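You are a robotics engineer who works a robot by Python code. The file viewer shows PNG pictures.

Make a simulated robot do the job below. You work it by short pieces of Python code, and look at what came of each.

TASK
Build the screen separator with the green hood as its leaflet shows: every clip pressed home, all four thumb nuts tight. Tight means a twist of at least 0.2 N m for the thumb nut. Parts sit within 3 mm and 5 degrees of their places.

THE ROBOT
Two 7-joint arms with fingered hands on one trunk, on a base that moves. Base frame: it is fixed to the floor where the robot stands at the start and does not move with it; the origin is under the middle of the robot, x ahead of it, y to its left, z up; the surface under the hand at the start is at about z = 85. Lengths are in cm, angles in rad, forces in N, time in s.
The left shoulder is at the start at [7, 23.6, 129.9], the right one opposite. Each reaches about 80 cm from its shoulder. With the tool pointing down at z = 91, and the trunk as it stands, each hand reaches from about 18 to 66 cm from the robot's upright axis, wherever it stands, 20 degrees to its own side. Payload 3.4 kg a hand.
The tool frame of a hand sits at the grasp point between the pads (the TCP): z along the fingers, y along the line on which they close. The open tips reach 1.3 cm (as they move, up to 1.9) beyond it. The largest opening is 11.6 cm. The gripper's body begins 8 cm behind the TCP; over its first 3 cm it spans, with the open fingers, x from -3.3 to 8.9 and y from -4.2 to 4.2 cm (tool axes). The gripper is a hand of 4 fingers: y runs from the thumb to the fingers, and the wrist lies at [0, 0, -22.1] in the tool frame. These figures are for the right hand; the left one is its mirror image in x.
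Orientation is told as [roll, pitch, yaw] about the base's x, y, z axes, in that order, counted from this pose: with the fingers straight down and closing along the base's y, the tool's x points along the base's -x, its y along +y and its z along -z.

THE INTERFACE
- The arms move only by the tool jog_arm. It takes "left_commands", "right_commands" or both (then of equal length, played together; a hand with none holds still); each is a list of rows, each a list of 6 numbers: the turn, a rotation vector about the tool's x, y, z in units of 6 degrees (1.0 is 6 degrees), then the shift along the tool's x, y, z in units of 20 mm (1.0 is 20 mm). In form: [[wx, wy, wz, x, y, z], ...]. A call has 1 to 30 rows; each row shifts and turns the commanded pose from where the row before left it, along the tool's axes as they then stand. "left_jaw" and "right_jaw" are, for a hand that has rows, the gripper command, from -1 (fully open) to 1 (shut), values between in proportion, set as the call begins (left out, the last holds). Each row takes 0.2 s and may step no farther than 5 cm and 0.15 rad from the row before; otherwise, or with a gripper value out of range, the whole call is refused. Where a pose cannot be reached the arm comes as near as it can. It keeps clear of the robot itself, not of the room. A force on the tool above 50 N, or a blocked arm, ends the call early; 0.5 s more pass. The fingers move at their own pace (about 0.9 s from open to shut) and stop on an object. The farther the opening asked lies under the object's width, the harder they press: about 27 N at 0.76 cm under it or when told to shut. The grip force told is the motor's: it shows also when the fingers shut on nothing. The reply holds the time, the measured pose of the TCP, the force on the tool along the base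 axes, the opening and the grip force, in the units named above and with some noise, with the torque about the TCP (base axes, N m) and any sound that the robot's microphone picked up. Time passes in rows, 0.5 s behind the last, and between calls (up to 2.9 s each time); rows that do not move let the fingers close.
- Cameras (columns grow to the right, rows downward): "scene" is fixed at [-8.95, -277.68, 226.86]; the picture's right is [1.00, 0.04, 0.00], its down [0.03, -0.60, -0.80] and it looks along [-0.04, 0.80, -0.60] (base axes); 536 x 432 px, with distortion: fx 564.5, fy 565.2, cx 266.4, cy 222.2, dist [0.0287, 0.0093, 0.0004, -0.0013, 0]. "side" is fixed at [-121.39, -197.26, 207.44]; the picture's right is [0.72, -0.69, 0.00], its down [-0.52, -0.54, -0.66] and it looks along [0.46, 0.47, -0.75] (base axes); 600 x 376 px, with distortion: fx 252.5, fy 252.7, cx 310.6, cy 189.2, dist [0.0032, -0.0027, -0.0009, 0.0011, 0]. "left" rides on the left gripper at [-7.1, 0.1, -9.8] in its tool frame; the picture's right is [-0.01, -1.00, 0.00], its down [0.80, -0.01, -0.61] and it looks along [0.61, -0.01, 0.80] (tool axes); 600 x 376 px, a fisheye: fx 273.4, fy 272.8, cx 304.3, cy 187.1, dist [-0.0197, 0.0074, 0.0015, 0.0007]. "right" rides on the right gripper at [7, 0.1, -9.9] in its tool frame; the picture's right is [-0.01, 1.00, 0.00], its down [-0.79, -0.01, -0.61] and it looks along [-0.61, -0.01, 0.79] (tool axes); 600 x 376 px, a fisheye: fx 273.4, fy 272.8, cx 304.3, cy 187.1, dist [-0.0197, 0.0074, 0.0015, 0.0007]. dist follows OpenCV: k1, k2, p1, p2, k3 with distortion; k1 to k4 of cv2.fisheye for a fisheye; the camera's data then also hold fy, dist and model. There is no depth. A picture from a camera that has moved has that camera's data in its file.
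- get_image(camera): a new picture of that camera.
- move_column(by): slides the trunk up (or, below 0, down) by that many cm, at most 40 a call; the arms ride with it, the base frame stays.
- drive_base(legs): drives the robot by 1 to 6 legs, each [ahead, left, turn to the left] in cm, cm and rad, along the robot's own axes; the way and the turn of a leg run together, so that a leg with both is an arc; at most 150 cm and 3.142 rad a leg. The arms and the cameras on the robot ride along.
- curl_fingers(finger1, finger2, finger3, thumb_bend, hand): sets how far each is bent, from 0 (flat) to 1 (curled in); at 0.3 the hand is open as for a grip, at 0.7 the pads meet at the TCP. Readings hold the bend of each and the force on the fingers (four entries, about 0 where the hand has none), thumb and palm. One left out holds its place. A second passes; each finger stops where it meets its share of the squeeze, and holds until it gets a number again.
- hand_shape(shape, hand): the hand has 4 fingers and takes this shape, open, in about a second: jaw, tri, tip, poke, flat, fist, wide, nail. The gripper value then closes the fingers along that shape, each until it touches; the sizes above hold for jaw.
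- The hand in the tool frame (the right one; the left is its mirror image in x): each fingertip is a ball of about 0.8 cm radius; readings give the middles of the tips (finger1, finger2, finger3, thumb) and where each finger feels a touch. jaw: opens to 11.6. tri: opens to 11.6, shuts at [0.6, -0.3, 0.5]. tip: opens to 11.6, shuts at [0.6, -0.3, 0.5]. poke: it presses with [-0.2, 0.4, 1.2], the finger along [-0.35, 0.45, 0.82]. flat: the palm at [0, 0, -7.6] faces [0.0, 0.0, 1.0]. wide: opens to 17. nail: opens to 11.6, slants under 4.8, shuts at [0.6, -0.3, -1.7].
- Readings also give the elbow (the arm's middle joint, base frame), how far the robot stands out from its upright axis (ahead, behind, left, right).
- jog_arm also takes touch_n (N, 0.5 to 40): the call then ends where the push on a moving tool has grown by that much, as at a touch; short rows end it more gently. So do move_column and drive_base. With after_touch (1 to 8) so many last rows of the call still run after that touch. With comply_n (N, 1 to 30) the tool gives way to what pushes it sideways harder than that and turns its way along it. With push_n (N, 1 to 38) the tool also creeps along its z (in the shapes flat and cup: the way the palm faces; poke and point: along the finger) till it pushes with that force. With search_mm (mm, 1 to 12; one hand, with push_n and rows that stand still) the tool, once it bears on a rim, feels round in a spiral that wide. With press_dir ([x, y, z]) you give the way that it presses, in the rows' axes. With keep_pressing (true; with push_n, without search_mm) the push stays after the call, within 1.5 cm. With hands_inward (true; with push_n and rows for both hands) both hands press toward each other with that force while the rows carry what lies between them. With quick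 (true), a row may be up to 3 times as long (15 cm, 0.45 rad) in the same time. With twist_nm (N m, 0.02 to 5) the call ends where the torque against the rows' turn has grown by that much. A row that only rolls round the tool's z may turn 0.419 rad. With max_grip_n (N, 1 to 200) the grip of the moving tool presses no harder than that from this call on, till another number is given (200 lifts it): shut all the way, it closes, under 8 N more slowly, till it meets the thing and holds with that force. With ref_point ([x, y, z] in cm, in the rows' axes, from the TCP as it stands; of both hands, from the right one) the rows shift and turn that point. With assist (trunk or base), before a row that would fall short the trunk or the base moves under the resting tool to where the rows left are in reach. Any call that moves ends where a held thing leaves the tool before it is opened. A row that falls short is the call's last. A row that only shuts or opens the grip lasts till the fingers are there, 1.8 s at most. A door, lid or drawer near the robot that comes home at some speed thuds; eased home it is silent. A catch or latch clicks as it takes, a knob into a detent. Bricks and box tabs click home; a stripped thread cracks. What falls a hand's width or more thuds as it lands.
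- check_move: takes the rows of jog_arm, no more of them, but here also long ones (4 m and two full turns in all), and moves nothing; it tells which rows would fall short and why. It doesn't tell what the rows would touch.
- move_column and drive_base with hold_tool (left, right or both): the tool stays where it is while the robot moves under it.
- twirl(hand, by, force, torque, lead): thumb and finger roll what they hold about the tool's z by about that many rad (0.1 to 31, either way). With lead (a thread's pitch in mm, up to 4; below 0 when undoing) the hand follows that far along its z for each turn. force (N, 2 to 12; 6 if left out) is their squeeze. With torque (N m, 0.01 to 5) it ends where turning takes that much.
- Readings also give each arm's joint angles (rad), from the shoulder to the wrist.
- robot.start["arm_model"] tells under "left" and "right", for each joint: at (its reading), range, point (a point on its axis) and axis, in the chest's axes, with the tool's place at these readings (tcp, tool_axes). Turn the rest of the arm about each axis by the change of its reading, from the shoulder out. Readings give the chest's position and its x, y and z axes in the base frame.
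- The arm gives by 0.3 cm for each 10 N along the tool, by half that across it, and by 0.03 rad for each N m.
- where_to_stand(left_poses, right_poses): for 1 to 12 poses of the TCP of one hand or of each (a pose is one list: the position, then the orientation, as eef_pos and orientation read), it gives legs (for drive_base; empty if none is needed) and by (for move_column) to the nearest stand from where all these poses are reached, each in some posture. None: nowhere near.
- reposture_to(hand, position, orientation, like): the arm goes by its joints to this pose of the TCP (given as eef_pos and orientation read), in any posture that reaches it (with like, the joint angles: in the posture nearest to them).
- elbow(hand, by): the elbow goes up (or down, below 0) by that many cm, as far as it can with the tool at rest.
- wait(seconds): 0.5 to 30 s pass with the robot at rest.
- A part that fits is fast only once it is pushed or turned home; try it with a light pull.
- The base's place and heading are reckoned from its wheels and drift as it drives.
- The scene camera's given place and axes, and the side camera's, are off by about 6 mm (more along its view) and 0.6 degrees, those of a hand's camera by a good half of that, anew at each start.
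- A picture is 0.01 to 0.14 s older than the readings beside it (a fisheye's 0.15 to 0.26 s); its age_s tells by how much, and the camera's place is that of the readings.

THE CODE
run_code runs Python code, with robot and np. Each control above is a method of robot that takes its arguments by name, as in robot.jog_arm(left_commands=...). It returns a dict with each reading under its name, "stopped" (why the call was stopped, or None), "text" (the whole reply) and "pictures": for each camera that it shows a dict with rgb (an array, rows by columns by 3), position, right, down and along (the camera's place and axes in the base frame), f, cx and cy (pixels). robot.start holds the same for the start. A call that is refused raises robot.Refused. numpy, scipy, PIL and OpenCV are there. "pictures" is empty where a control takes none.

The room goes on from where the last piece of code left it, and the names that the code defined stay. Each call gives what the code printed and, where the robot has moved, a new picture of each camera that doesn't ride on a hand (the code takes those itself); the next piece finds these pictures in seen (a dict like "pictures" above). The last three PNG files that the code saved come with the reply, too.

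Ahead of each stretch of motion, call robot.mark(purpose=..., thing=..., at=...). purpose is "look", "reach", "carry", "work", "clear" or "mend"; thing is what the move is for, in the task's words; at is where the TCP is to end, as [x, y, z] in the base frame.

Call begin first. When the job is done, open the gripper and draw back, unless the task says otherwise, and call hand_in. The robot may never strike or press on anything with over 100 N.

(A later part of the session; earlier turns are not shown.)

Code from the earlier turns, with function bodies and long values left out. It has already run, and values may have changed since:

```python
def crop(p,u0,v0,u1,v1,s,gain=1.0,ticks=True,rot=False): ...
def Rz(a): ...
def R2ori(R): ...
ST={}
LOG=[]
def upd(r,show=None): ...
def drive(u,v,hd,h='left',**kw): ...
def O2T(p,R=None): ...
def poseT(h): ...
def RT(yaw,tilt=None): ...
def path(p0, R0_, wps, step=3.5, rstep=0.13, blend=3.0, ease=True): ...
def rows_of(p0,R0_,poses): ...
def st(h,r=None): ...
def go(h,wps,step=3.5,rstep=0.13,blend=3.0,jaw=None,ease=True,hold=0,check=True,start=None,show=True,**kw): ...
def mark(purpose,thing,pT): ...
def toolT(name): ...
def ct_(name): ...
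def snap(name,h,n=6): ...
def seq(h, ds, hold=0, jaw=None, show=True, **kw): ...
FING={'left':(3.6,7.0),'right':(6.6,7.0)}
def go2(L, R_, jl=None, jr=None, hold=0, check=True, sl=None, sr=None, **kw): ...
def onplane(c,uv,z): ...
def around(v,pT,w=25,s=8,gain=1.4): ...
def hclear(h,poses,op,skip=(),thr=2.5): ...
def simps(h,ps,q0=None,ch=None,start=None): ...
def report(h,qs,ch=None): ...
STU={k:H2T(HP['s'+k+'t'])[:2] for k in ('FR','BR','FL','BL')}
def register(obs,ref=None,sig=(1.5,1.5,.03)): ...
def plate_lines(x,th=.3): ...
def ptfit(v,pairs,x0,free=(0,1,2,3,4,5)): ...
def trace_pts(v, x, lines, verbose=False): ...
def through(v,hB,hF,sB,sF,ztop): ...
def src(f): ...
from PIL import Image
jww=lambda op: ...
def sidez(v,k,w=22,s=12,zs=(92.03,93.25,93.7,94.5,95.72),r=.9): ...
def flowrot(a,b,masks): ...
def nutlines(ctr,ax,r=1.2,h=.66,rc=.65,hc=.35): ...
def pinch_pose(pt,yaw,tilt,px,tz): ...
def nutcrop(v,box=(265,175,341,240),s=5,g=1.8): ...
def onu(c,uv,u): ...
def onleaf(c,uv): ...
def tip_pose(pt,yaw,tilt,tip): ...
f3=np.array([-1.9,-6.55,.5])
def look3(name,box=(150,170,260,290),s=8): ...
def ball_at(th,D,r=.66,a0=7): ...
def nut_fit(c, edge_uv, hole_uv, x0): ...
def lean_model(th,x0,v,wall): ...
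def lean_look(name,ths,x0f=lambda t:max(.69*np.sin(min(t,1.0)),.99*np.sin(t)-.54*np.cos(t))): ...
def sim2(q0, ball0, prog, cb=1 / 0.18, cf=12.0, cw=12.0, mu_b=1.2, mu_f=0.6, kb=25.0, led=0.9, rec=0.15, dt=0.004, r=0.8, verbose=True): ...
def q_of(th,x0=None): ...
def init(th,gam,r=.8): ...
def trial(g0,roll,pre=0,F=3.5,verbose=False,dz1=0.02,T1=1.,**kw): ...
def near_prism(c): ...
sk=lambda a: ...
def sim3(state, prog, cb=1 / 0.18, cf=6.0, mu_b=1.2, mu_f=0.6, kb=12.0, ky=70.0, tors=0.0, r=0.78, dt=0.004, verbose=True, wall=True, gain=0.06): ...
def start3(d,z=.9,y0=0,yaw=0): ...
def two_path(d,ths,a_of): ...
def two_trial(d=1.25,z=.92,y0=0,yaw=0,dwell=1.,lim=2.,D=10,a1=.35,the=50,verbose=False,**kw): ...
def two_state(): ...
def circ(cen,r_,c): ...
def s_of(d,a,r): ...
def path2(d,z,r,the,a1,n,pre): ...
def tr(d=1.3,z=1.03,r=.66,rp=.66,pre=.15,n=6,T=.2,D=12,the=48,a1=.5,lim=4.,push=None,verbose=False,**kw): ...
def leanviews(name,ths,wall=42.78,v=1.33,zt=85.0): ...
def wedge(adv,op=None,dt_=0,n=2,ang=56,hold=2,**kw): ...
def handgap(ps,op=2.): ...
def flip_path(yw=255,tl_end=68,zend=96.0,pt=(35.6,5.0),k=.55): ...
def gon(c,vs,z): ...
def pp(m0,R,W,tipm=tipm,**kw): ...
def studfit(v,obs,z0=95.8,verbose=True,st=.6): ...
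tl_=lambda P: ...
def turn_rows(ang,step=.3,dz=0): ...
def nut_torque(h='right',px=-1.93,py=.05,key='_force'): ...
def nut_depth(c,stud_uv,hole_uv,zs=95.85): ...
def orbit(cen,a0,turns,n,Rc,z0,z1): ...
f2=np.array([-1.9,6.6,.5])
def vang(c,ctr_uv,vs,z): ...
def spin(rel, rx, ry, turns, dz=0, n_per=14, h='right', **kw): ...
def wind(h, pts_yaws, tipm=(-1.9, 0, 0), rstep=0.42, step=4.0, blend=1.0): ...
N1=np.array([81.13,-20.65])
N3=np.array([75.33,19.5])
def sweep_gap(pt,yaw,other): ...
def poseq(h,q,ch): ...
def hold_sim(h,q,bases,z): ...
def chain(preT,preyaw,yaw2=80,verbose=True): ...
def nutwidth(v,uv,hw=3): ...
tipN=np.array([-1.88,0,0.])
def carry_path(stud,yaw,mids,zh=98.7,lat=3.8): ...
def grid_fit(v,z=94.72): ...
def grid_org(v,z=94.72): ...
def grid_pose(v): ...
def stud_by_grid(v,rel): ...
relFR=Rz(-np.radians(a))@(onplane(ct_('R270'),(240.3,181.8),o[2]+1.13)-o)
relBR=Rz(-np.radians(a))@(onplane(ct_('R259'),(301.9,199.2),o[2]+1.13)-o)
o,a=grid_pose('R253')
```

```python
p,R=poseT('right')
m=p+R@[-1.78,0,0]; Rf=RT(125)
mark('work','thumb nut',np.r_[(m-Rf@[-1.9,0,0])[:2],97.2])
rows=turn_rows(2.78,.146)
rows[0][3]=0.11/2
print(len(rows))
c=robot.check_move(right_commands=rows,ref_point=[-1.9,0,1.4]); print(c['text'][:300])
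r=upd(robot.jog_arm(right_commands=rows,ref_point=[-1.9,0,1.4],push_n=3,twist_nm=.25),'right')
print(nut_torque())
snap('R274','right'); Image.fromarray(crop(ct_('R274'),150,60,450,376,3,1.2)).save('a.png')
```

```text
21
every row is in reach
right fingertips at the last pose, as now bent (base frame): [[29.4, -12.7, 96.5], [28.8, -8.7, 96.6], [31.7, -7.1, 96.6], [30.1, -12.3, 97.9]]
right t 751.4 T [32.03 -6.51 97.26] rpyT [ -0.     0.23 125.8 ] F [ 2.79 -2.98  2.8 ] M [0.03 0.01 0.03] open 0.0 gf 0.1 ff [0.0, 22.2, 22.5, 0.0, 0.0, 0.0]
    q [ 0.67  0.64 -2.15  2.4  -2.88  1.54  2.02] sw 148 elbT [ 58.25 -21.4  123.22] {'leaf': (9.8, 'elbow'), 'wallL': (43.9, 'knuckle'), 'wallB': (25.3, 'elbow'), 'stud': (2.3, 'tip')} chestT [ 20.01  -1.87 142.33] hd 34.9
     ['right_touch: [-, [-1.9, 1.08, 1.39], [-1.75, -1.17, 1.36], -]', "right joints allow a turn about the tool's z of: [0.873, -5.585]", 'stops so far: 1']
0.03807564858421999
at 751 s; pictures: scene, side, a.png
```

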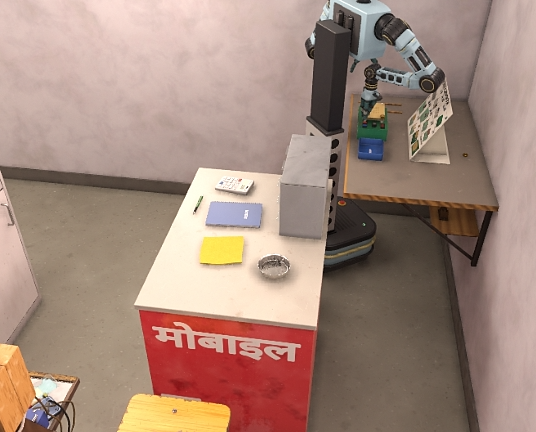

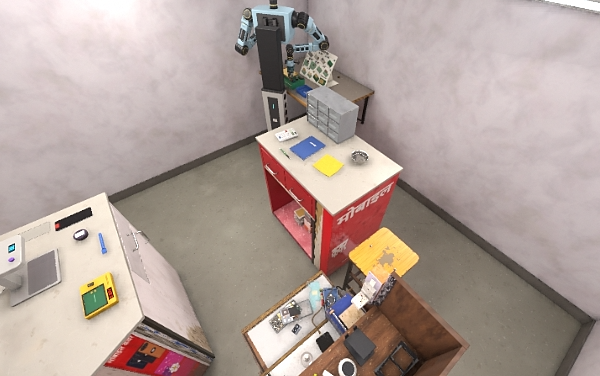

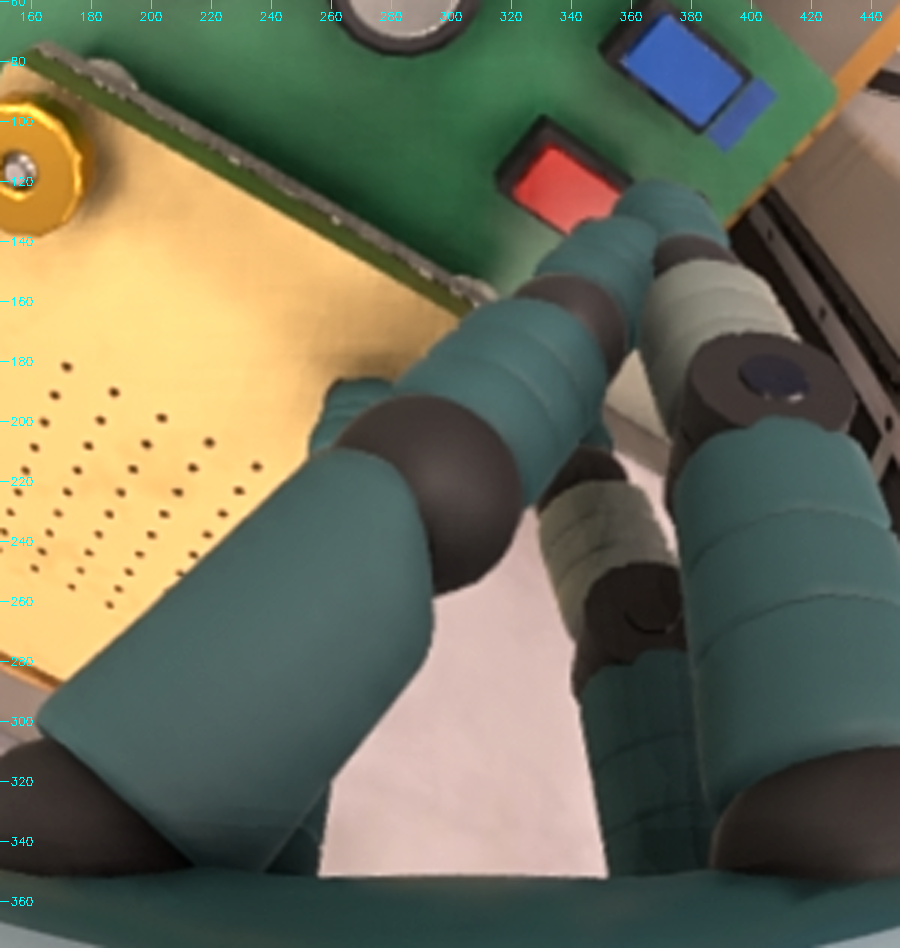

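```python
for i,l in enumerate(LOG):
    t=l.get('text','')
    if 'roll' in t or 'twirl' in t or 'stroke' in t:
        print(i,l.get('time'),[x for x in t.split('\n') if 'roll' in x or 'twirl' in x or 'stroke' in x])
print(len(LOG))
for i,l in enumerate(LOG):
    if 600<l.get('time',0):
        print(i,l['time'],np.round(O2T(l['right_eef_pos']),2),np.round(np.degrees(l['right_orientation'][2]),0),l['right_opening'],l['right_finger forces'],(l.get('stopped') or '')[:60])
```

```text
349
283 600.1 [46.72 -4.67 87.28] 173.0 11.61 [0.0, 0.0, 1.9, 0.0, 0.0, 0.0] 
284 601.8 [46.45 -4.62 87.59] 173.0 11.61 [0.1, 0.0, 2.1, 0.1, 0.0, 0.0] 
285 604.3 [48.45 -4.69 87.46] 174.0 11.61 [0.0, 0.1, 0.0, 0.1, 0.0, 0.1] 
286 606.0 [47.58  1.72 86.79] 173.0 1.39 [0.1, 0.1, 0.1, 0.0, 0.0, 0.0] 
287 607.5 [47.39  1.61 86.75] 173.0 0.82 [0.1, 0.2, 1.6, 0.1, 0.1, 0.1] stopped in row 5 (right hand): the force on the tool changed
288 609.5 [46.79  1.65 86.78] 173.0 0.85 [0.0, 0.3, 0.8, 0.1, 0.0, 0.0] stopped in row 7 (right hand): the force on the tool changed
289 610.3 [47.25  1.73 86.79] 173.0 0.02 [0.0, 0.0, 0.0, 0.0, 0.0, 0.1] 
290 612.8 [46.83  1.7  87.39] 173.0 0.02 [0.0, 0.0, 0.1, 0.1, 0.0, 0.0] 
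291 613.9 [46.47  1.75 87.55] 173.0 0.02 [0.0, 0.0, 0.0, 0.1, 0.0, 0.0] 
292 616.1 [46.43  1.71 87.5 ] 173.0 0.02 [0.0, 0.1, 0.0, 0.0, 0.0, 0.0] stopped in row 8 (right hand): the force on the tool changed
293 617.0 [46.41  1.59 87.49] 173.0 0.02 [0.1, 6.1, 3.2, 0.0, 0.0, 0.0] 
294 618.1 [46.13  1.68 87.24] 173.0 0.62 [0.0, 2.4, 0.3, 0.1, 0.0, 0.0] 
295 619.9 [46.04  1.67 87.4 ] 173.0 0.57 [0.1, 5.5, 2.7, 0.0, 0.0, 0.0] 
296 620.6 [46.14  1.6  87.05] 173.0 1.09 [0.0, 3.7, 2.7, 0.1, 0.0, 0.1] 
297 621.7 [45.87  1.72 86.89] 173.0 1.42 [0.9, 2.3, 1.9, 0.0, 2.7, 0.1] 
298 625.1 [45.58  1.58 86.96] 173.0 1.29 [0.0, 10.4, 9.4, 0.0, 0.0, 0.0] 
299 626.2 [45.58  1.57 86.94] 173.0 1.64 [0.0, 9.1, 7.1, 0.1, 0.1, 0.0] 
300 628.3 [45.51  1.6  86.78] 173.0 1.98 [0.1, 2.1, 1.4, 0.0, 0.0, 0.0] 
301 629.9 [45.42  1.6  86.65] 173.0 0.36 [0.1, 13.6, 13.6, 0.0, 0.0, 0.1] 
302 633.8 [35.97  3.7  98.39] -107.0 0.36 [0.1, 13.5, 13.5, 0.0, 0.0, 0.1] 
303 635.3 [36.03  3.65 97.81] -107.0 0.36 [0.0, 13.9, 14.0, 0.0, 0.1, 0.0] stopped in row 5 (right hand): the force on the tool changed
304 636.5 [36.01  3.62 97.77] -107.0 3.77 [0.1, 0.0, 0.0, 0.0, 0.0, 0.0] 
305 639.2 [34.79  4.02 96.46] -68.0 3.3 [0.1, 0.1, 0.0, 0.0, 0.0, 0.0] 
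306 640.9 [34.81  3.86 96.18] -68.0 3.35 [0.1, 0.0, 0.3, 0.1, 1.4, 0.0] stopped in row 6 (right hand): the force on the tool changed
307 642.9 [38.69 -3.1  97.54] -68.0 0.0 [0.0, 0.0, 0.0, 0.0, 0.1, 0.1] 
308 644.3 [34.92  3.8  96.62] -68.0 2.77 [0.1, 0.0, 0.0, 0.0, 0.0, 0.1] 
309 645.7 [34.91  3.88 96.2 ] -68.0 2.89 [2.0, 0.8, 0.7, 0.0, 2.9, 0.0] 
310 646.5 [34.89  3.98 96.22] -68.0 1.78 [0.1, 3.2, 3.1, 0.1, 0.1, 0.0] 
311 647.5 [34.94  3.99 96.19] -68.0 0.61 [0.1, 5.2, 4.0, 0.0, 0.0, 0.1] 
312 651.1 [34.92  3.86 96.99] -68.0 11.53 [0.1, 0.0, 0.1, 0.1, 0.0, 0.0] 
313 651.4 [34.91  3.87 96.99] -68.0 11.52 [0.1, 0.0, 0.1, 0.0, 0.0, 0.0] 
314 652.3 [34.94  3.83 96.98] -68.0 0.0 [0.1, 0.3, 0.4, 0.0, 0.0, 0.0] 
315 653.5 [35.03  3.99 97.02] -68.0 0.0 [0.0, 5.6, 8.9, 0.0, 0.0, 0.0] 
316 654.3 [34.89  3.82 97.29] -67.0 0.0 [0.0, 6.1, 6.1, 0.1, 0.0, 0.1] 
317 656.1 [38.53 -3.11 98.35] -68.0 0.0 [0.0, 10.6, 10.4, 0.0, 0.1, 0.0] 
318 658.4 [38.49 -3.07 98.01] -67.0 0.0 [0.1, 15.8, 15.9, 0.0, 0.0, 0.0] stopped in row 7 (right hand): the force on the tool changed
319 664.9 [38.61 -6.44 97.16] 51.0 0.0 [0.0, 21.8, 22.9, 0.0, 0.0, 0.0] 
320 667.0 [37.58 -4.96 97.23] 0.0 0.0 [0.0, 23.4, 21.6, 0.0, 0.0, 0.1] 
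321 667.9 [37.43 -5.2  97.02] 0.0 11.6 [0.0, 0.1, 0.0, 0.1, 0.1, 0.0] 
322 674.5 [37.67 -9.48 96.14] 0.0 11.55 [0.1, 0.3, 0.1, 0.0, 0.1, 0.0] 
323 680.9 [38.41 -9.83 96.31] 0.0 11.56 [0.0, 0.9, 0.0, 0.0, 0.0, 0.0] 
324 687.3 [38.6  -9.98 96.18] 0.0 11.55 [0.1, 1.8, 0.0, 0.0, 0.1, 0.0] 
325 693.5 [ 38.49 -10.45  96.23] 0.0 11.56 [0.0, 2.5, 0.1, 0.0, 0.1, 0.1] 
326 696.9 [38.9  -2.91 97.39] -73.0 11.56 [0.0, 0.0, 0.0, 0.0, 0.0, 0.0] 
327 697.5 [38.7  -3.01 97.06] -73.0 11.56 [0.0, 0.1, 0.0, 0.1, 0.1, 0.1] 
328 698.4 [38.73 -3.   97.06] -73.0 0.0 [0.1, 2.2, 1.6, 0.1, 0.0, 0.1] 
329 699.6 [38.7  -3.02 97.05] -73.0 0.0 [0.0, 6.7, 8.5, 0.0, 0.0, 0.0] 
330 703.6 [41.15 -3.61 96.94] -157.0 0.0 [0.1, 22.6, 22.7, 0.0, 0.0, 0.0] stopped in row 12 (right hand): the torque grew by the amoun
331 707.5 [41.48 -4.7  97.08] 171.0 0.0 [0.0, 24.1, 24.3, 0.1, 0.0, 0.0] stopped in row 11 (right hand): the torque grew by the amoun
332 708.6 [41.49 -5.01 97.12] 162.0 0.0 [0.0, 25.4, 25.8, 0.1, 0.0, 0.1] 
333 709.5 [41.44 -5.05 97.08] 161.0 11.56 [0.0, 0.0, 0.0, 0.1, 0.1, 0.1] 
334 713.7 [ 45.37 -39.7  112.85] 55.0 11.52 [0.1, 0.1, 0.0, 0.0, 0.0, 0.1] 
335 714.9 [ 45.4  -39.77 119.76] 55.0 11.52 [0.0, 0.1, 0.0, 0.0, 0.1, 0.1] 
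336 720.6 [ 72.35  -6.69 119.65] 90.0 11.52 [0.0, 0.0, 0.0, 0.1, 0.0, 0.1] 
337 724.1 [ 78.84 -28.04  89.28] 75.0 11.52 [0.0, 0.0, 0.0, 0.1, 0.1, 0.0] 
338 725.2 [ 79.37 -27.78  87.56] 90.0 11.52 [0.0, 0.0, 0.1, 0.0, 0.0, 0.1] 
339 725.9 [ 79.39 -28.01  87.24] 90.0 11.52 [0.1, 0.0, 0.0, 0.0, 0.0, 0.0] 
340 726.8 [ 79.4  -28.02  87.23] 90.0 0.0 [0.1, 1.6, 1.8, 0.0, 0.0, 0.0] 
341 728.0 [ 79.35 -28.06  87.23] 90.0 0.0 [0.1, 8.0, 7.4, 0.0, 0.0, 0.0] 
342 728.8 [ 79.4  -27.97  87.45] 90.0 0.0 [0.1, 10.5, 10.5, 0.0, 0.1, 0.0] 
343 730.8 [ 79.42 -27.95  87.43] 90.0 0.0 [0.0, 17.2, 17.1, 0.0, 0.0, 0.1] 
344 737.8 [ 79.42 -27.95  87.43] 90.0 0.0 [0.1, 21.9, 22.1, 0.1, 0.0, 0.0] 
345 743.9 [33.84 -2.39 98.83] -82.0 0.0 [0.1, 21.6, 21.7, 0.1, 0.1, 0.1] 
346 744.9 [30.52 -3.05 98.52] -82.0 0.0 [0.1, 21.6, 21.6, 0.0, 0.0, 0.1] 
347 746.6 [30.58 -3.13 98.03] -82.0 0.0 [0.1, 21.9, 21.5, 0.1, 0.1, 0.0] stopped in row 6 (right hand): the force on the tool changed
348 751.4 [32.03 -6.51 97.26] 119.0 0.0 [0.0, 22.2, 22.5, 0.0, 0.0, 0.0]
at 751 s; pictures: none, as the robot has not moved
```

```python
p,R=poseT('right'); mark('work','thumb nut',p)
r=upd(robot.hand_shape(shape='jaw',hand='right'),'right')
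snap('R275','right'); c=ct_('R275')
Image.fromarray(np.hstack([around('R275',np.r_[STU['FR'],95.9],40,8,1.1),around('R275',np.r_[STU['BR'],95.7],40,8,1.1)])).save('a.png')
Image.fromarray(crop(c,0,0,600,376,2,1.1)).save('b.png')
print(stud_by_grid('R275',np.array([-4.45,-7.63,1.13])))
```

```text
right t 752.3 T [32.05 -6.36 97.22] rpyT [ -0.11  -0.17 126.03] F [-0.55  0.33 -0.1 ] M [-0.01 -0.02 -0.02] open 11.59 gf 0.0 ff [0.0, 0.0, 0.1, 0.1, 0.0, 0.1]
    q [ 0.71  0.62 -2.19  2.4  -2.86  1.53  2.05] sw 145 elbT [ 58.56 -20.68 123.41] {'leaf': (9.7, 'elbow'), 'wallL': (43.8, 'knuckle'), 'wallB': (24.9, 'elbow'), 'stud': (2.3, 'tip')} chestT [ 20.01  -1.84 142.31] hd 34.9
     ['stops so far: 1']
[-1.85 -0.02  1.29]
at 752 s; pictures: scene, side, a.png, b.png
```

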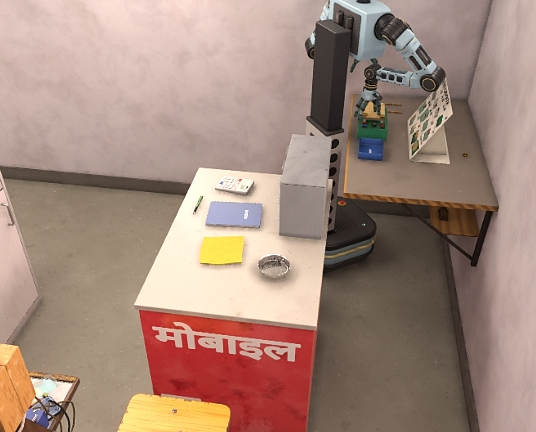

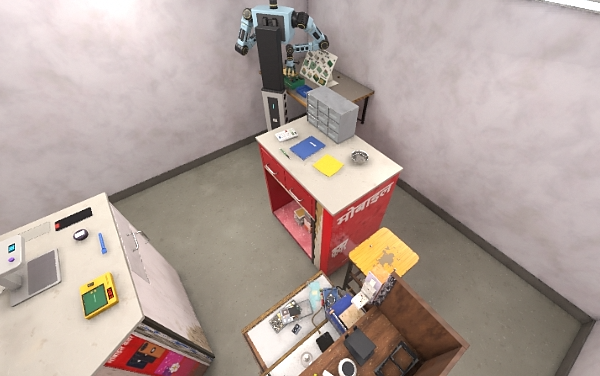

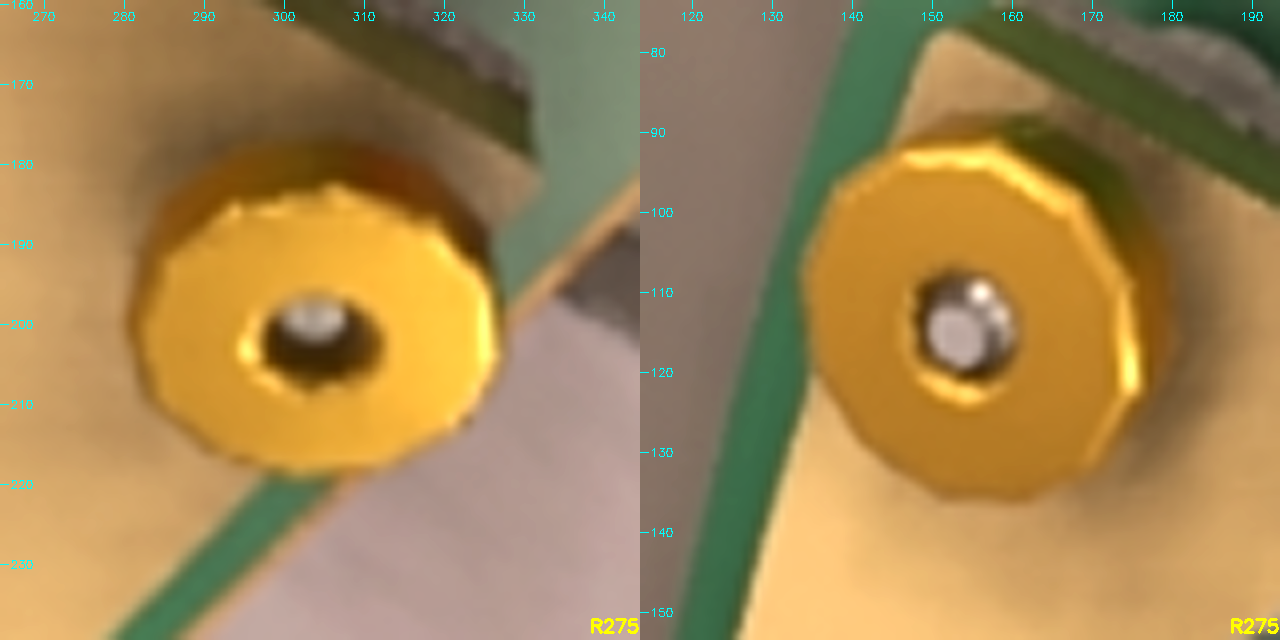

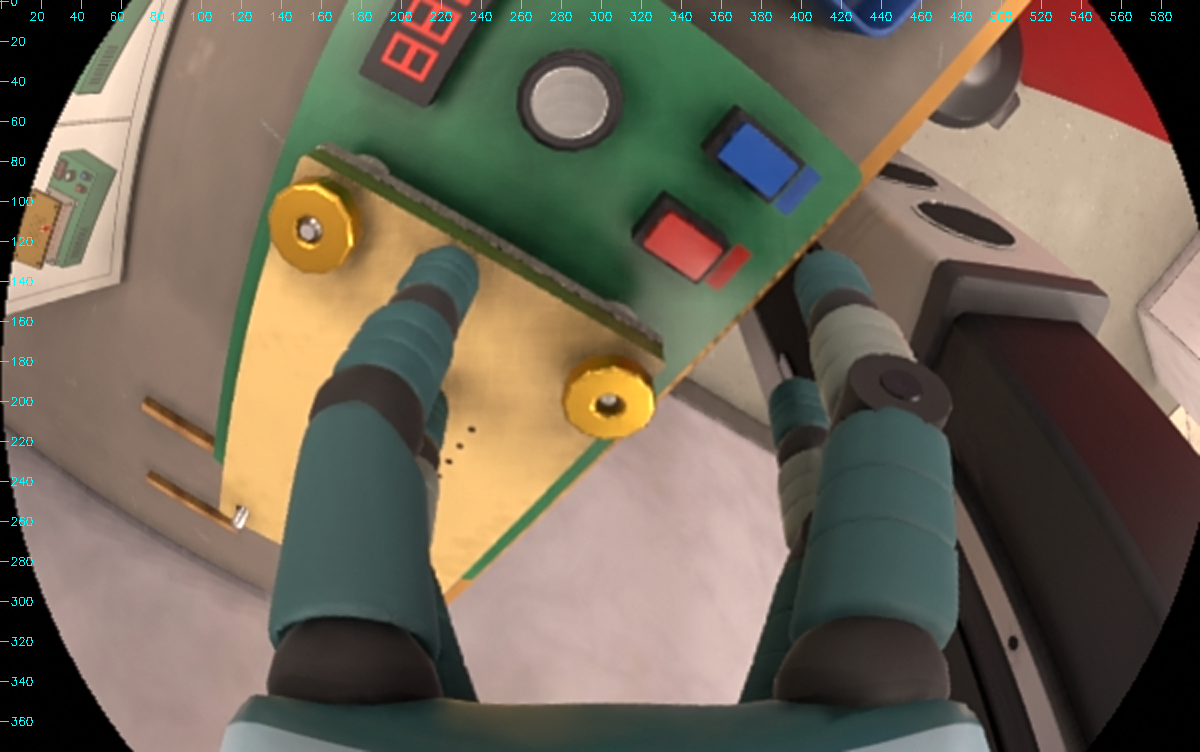

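```python
print(nut_depth(c,(303.3,198.8),(304.2,202.0)), onplane(c,(303.3,198.8),95.85), onplane(c,(153.2,115.2),95.85))
Pv,Rv=toolT('R275'); p,R=poseT('right'); print(Pv,p,f2,f3)
sFR=onplane(c,(303.3,198.8),95.85)[:2]+(p-Pv)[:2]
Rf=RT(285); start=np.r_[sFR+Rf[:2,1]*2.6,95.75]   # fingertip start, on the side towards the hand's middle
tcp=start-Rf@f3; print(tcp)
m=tcp+Rf@[-1.9,0,0]
ps=wind('right',[((33.0,-4.2,98.4),160),((m[0],m[1],98.2),270),((m[0],m[1],97.3),285)],rstep=.42)
print(len(ps)); 
for a,b in ps: print(a.round(2),round(np.degrees(R2ori(b)[2])%360))
cm=robot.check_move(right_commands=rows_of(p,R,ps)); print(cm['text'][:400])
FING['right']=(6.6,7.4)
report('right',simps('right',ps)); print(handgap(ps,11.6))
```

```text
0.26 [31.07 -4.99 95.85] [39.73 -4.99 95.85]
[32.09 -6.39 97.21] [32.05 -6.36 97.22] [-1.9  6.6  0.5] [-1.9  -6.55  0.5 ]
[39.38 -0.75 96.25]
8
[33.02 -5.9  97.61] 137
[34.8  -4.85 98.34] 160
[36.32 -3.77 98.36] 183
[37.56 -2.72 98.32] 206
[38.53 -1.78 98.28] 228
[39.3  -1.07 98.23] 251
[39.73 -0.7  97.96] 274
[39.38 -0.75 97.3 ] 285
every row is in reach
right fingertips at the last pose, as now bent (base frame): [[45.2, -2.2, 96.7], [45.7, -6.0, 96.7], [33.0, -7.7, 96.7], [32.9, -3.9, 96.6]]
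right [1.49, 0.19, -2.54, 2.33, -2.41, 0.99, -0.35] sw 72 {'wallL': (32.4, 'cam'), 'leaf': (9.8, 'elbow')} margin 0.03 j3 minq2 0.19 minq4 2.33
15.1
at 752 s; pictures: scene, side
```

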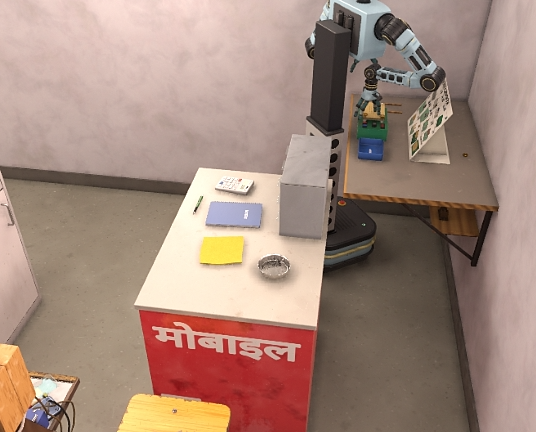

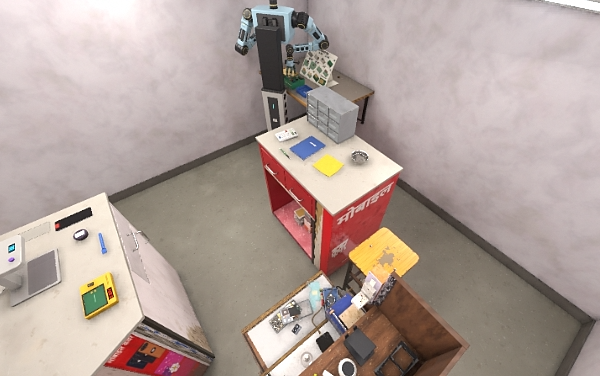

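```python
mark('reach','thumb nut',ps[-1][0])
r=upd(robot.jog_arm(right_commands=rows_of(p,R,ps),quick=True),'right')
snap('R276','right'); c=ct_('R276')
Image.fromarray(np.hstack([around('R276',np.r_[STU['FR'],95.9],40,8,1.1),around('R276',np.r_[STU['BR'],95.7],40,8,1.1)])).save('a.png')
Image.fromarray(crop(c,0,0,600,376,2,1.1)).save('b.png')
print(stud_by_grid('R276',np.array([-4.45,-7.63,1.13])))
```

```text
right t 754.4 T [39.5  -0.65 97.33] rpyT [ -0.06  -0.46 -75.08] F [ 1.07 -0.47 -0.7 ] M [ 0.    0.   -0.03] open 11.53 gf 0.1 ff [0.0, 0.0, 0.0, 0.0, 0.0, 0.0]
    q [ 1.31  0.4  -2.4   2.32 -2.44  1.15 -0.57] sw 88 elbT [ 64.27 -10.43 133.95] {'leaf': (11.9, 'tip'), 'wallL': (32.5, 'cam'), 'wallB': (19.4, 'elbow'), 'stud': (1.7, 'tip')} chestT [ 19.89  -1.71 142.61] hd 34.9
     ["right joints allow a turn about the tool's z of: [4.363, -2.618]", 'stops so far: 1']
[-2.11 -9.23  1.58]
at 754 s; pictures: scene, side, a.png, b.png
```

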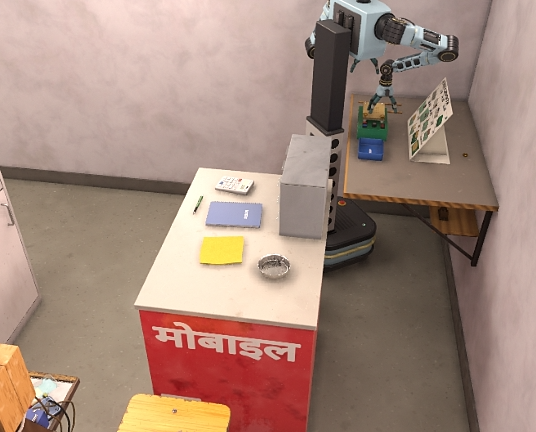

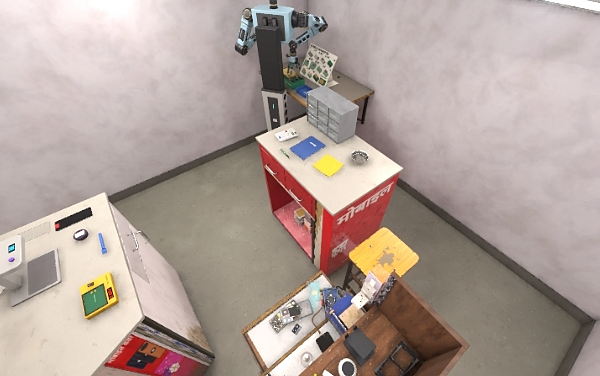

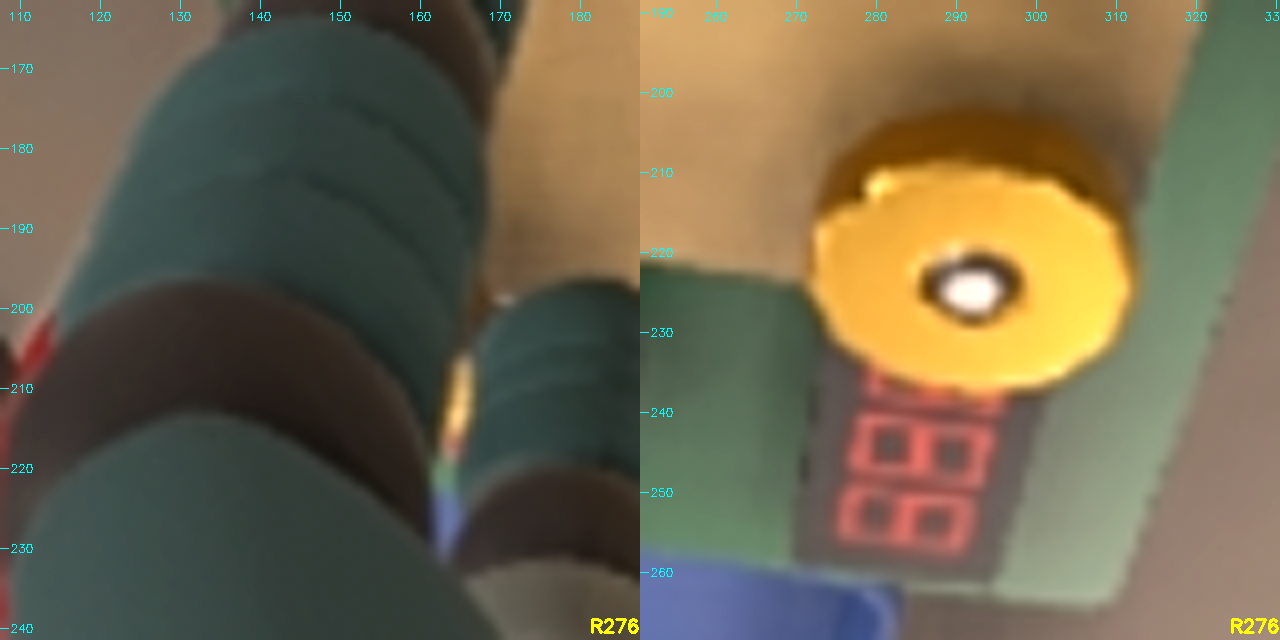

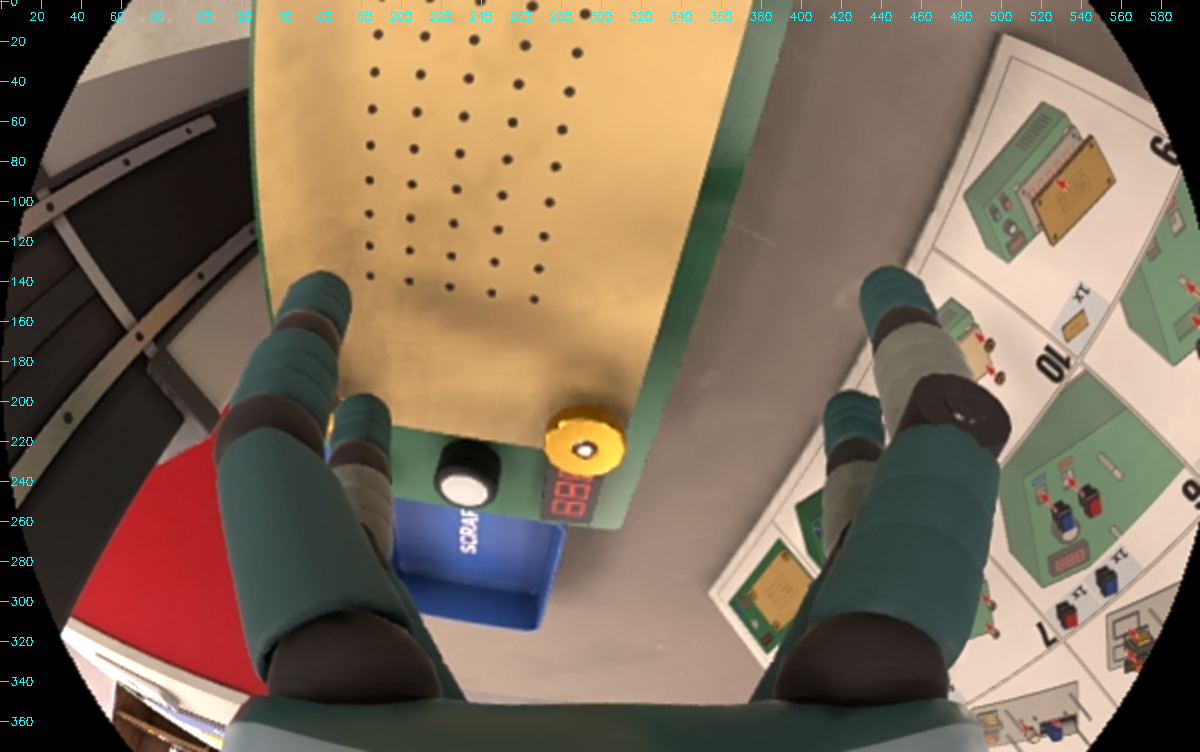

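```python
def spin0(stud_tool,ft,turns,rx=1.52,ry=1.2,n_per=14,zb=95.76,h='right',run=True):
    # from beside the nut: down to the rim, spiral in, circle clockwise
    p,R=poseT(h); ex,ey=R[:2,0],R[:2,1]; d=np.array(stud_tool)-ft; rel=(R@d)[:2]; dz=(zb-95.85)-d[2]
    a0=np.arctan2(-rel@ey/ry,-rel@ex/rx); r0=np.hypot(rel@ex/rx,rel@ey/ry); n=int(round(turns*n_per)); a=a0+2*np.pi*turns*np.arange(1,n+1)/n
    k=1+(r0-1)*np.clip(1-np.arange(1,n+1)/3.,0,1)**1.5
    O_=np.c_[p[:2]+rel+np.outer(rx*k*np.cos(a),ex)+np.outer(ry*k*np.sin(a),ey),np.full(n,p[2]+dz)]
    O_=np.vstack([p+[0,0,dz*.5],p+[0,0,dz*.95],O_]); CEN['c']=p[:2]+rel
    if not run: return O_
    return upd(robot.jog_arm(**{h+'_commands':rows_of(p,R,[(a,R) for a in O_])}),h)
CEN={}
O_=spin0([-2.11,-9.23,1.58],f3,1.5,run=False); print(O_.round(2))
p,R=poseT('right')
tips=np.array([[1.9,6.6],[-1.9,6.6],[1.9,-6.6]])
print([min(np.linalg.norm(o[:2]+R[:2,:2]@t-STU[k]) for o in O_ for t in tips) for k in STU])
mark('work','thumb nut',O_[-1])
r=spin0([-2.11,-9.23,1.58],f3,1.5)
snap('R277','right'); c=ct_('R277')
Image.fromarray(around('R277',np.r_[STU['FR'],95.9],40,8,1.1)).save('a.png')
print(stud_by_grid('R277',np.array([-4.45,-7.63,1.13])), np.array(ST['right_fingertips']))
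```

```text
[[39.5  -0.65 96.74]
 [39.5  -0.65 96.22]
 [39.01 -2.   96.16]
 [38.29 -2.65 96.16]
 [37.67 -2.88 96.16]
 [37.17 -3.06 96.16]
 [36.63 -2.94 96.16]
 [36.15 -2.55 96.16]
 [35.84 -1.96 96.16]
 [35.75 -1.29 96.16]
 [35.9  -0.68 96.16]
 [36.26 -0.24 96.16]
 [36.77 -0.06 96.16]
 [37.31 -0.18 96.16]
 [37.79 -0.57 96.16]
 [38.1  -1.15 96.16]
 [38.19 -1.82 96.16]
 [38.04 -2.44 96.16]
 [37.67 -2.88 96.16]
 [37.17 -3.06 96.16]
 [36.63 -2.94 96.16]
 [36.15 -2.55 96.16]
 [35.84 -1.96 96.16]]
[np.float64(2.1852898700654597), np.float64(3.9649127569809495), np.float64(10.332464995107792), np.float64(7.502581689587269)]
right t 759.6 T [35.99 -2.16 97.12] rpyT [ -3.09  -0.74 -74.39] F [14.8  -2.28 31.2 ] M [-1.03  1.51  0.54] open 11.4 gf 0.1 ff [0.0, 0.0, 37.7, 0.0, 0.1, 0.0]
    q [ 1.18  0.41 -2.35  2.33 -2.48  1.23 -0.57] sw 101 elbT [ 63.4  -11.53 131.17] {'leaf': (13.9, 'elbow'), 'wallL': (33.7, 'cam'), 'wallB': (20.1, 'elbow'), 'stud': (0.9, 'tip')} chestT [ 20.29  -1.73 142.57] hd 34.9
     ['right_touch: [-, -, [-1.47, -6.15, 1.37], -]', "right joints allow a turn about the tool's z of: [4.189, -2.793]", 'stops so far: 1']
[-1.1  -5.27  1.65] [[ 1.89  6.61  0.33]
 [-1.95  6.57  0.5 ]
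 [-1.86 -5.5   0.83]
 [ 1.9  -6.54  0.39]]
at 760 s; pictures: scene, side, a.png
```

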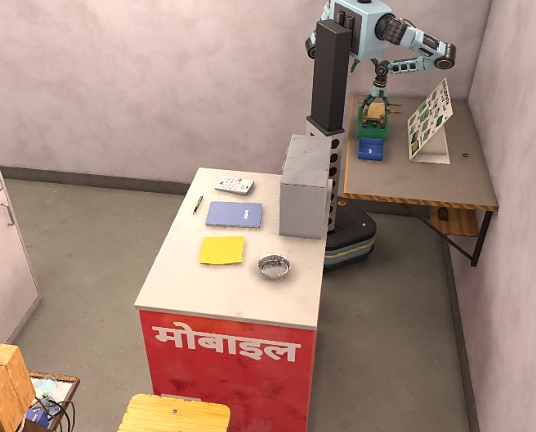

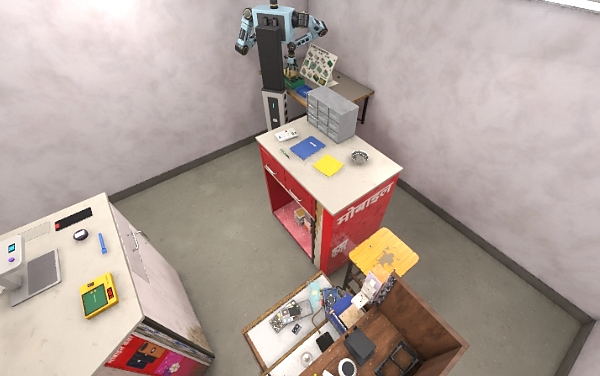

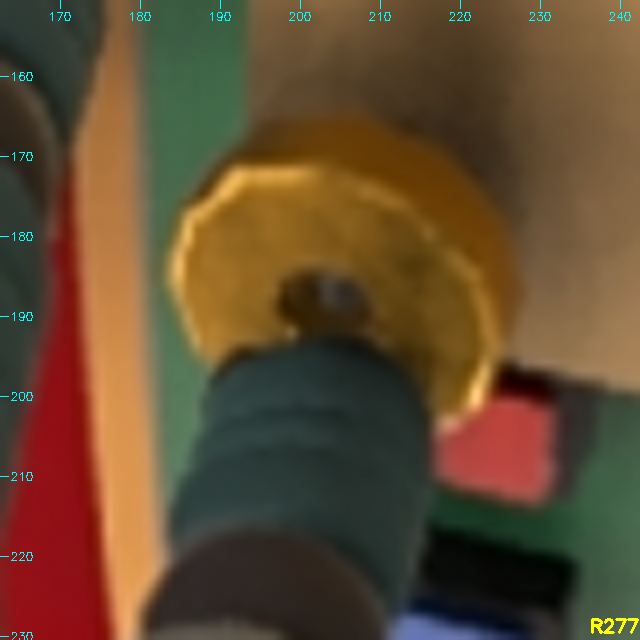

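```python
p,R=poseT('right'); mark('mend','thumb nut',p+[0,0,.6]-R[:,1]*1.5)
r=seq('right',[(0,0,.7),(0,0,.4),tuple(-R[:,1]*.8*[1,1,0]),tuple(-R[:,1]*.7*[1,1,0])])
snap('R278','right'); c=ct_('R278')
Image.fromarray(around('R278',np.r_[STU['FR'],95.9],40,8,1.1)).save('a.png')
print(stud_by_grid('R278',np.array([-4.45,-7.63,1.13])), np.array(ST['right_fingertips']))
for l in LOG[321:326]: print(l['time'],np.round(l['right_fingertips'],2).tolist(),l['right_force'])
```

```text
right t 761.1 T [34.28 -2.57 97.19] rpyT [ -0.    -0.11 -75.08] F [-0.37 -0.25 -0.3 ] M [-0.04  0.01 -0.02] open 11.47 gf 0.0 ff [0.0, 0.0, 0.1, 0.0, 0.0, 0.0]
    q [ 1.12  0.35 -2.36  2.34 -2.56  1.33 -0.48] sw 108 elbT [ 62.05 -10.15 129.44] {'leaf': (12.8, 'elbow'), 'wallL': (34.3, 'cam'), 'wallB': (21.7, 'elbow'), 'stud': (1.8, 'tip')} chestT [ 19.9   -1.65 142.5 ] hd 34.9
     ["right joints allow a turn about the tool's z of: [4.014, -2.793]", 'stops so far: 1']
[-1.39 -3.67  1.42] [[ 1.89  6.61  0.33]
 [-1.95  6.57  0.5 ]
 [-1.9  -6.62  0.39]
 [ 1.9  -6.54  0.39]]
667.9 [[1.88, 6.29, 0.6], [-1.96, 6.26, 0.59], [-1.88, -6.43, 0.57], [1.91, -6.13, 0.69]] [0.1, 0.6, -0.3]
674.5 [[1.93, 6.61, 0.54], [-1.9, 6.69, 0.41], [-1.82, -6.6, 0.54], [1.87, -6.65, 0.45]] [0.1, -0.1, 0.9]
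680.9 [[1.89, 6.59, 0.42], [-1.92, 6.75, 0.43], [-1.82, -6.6, 0.54], [1.87, -6.65, 0.45]] [-0.9, 0.2, -0.3]
687.3 [[1.89, 6.59, 0.42], [-1.93, 6.92, 0.31], [-1.82, -6.6, 0.54], [1.87, -6.65, 0.45]] [-0.7, 1.9, 0.5]
693.5 [[1.89, 6.59, 0.42], [-1.92, 7.23, 0.22], [-1.82, -6.6, 0.54], [1.87, -6.65, 0.45]] [1.2, 2.0, 0.2]
at 761 s; pictures: scene, side, a.png
```

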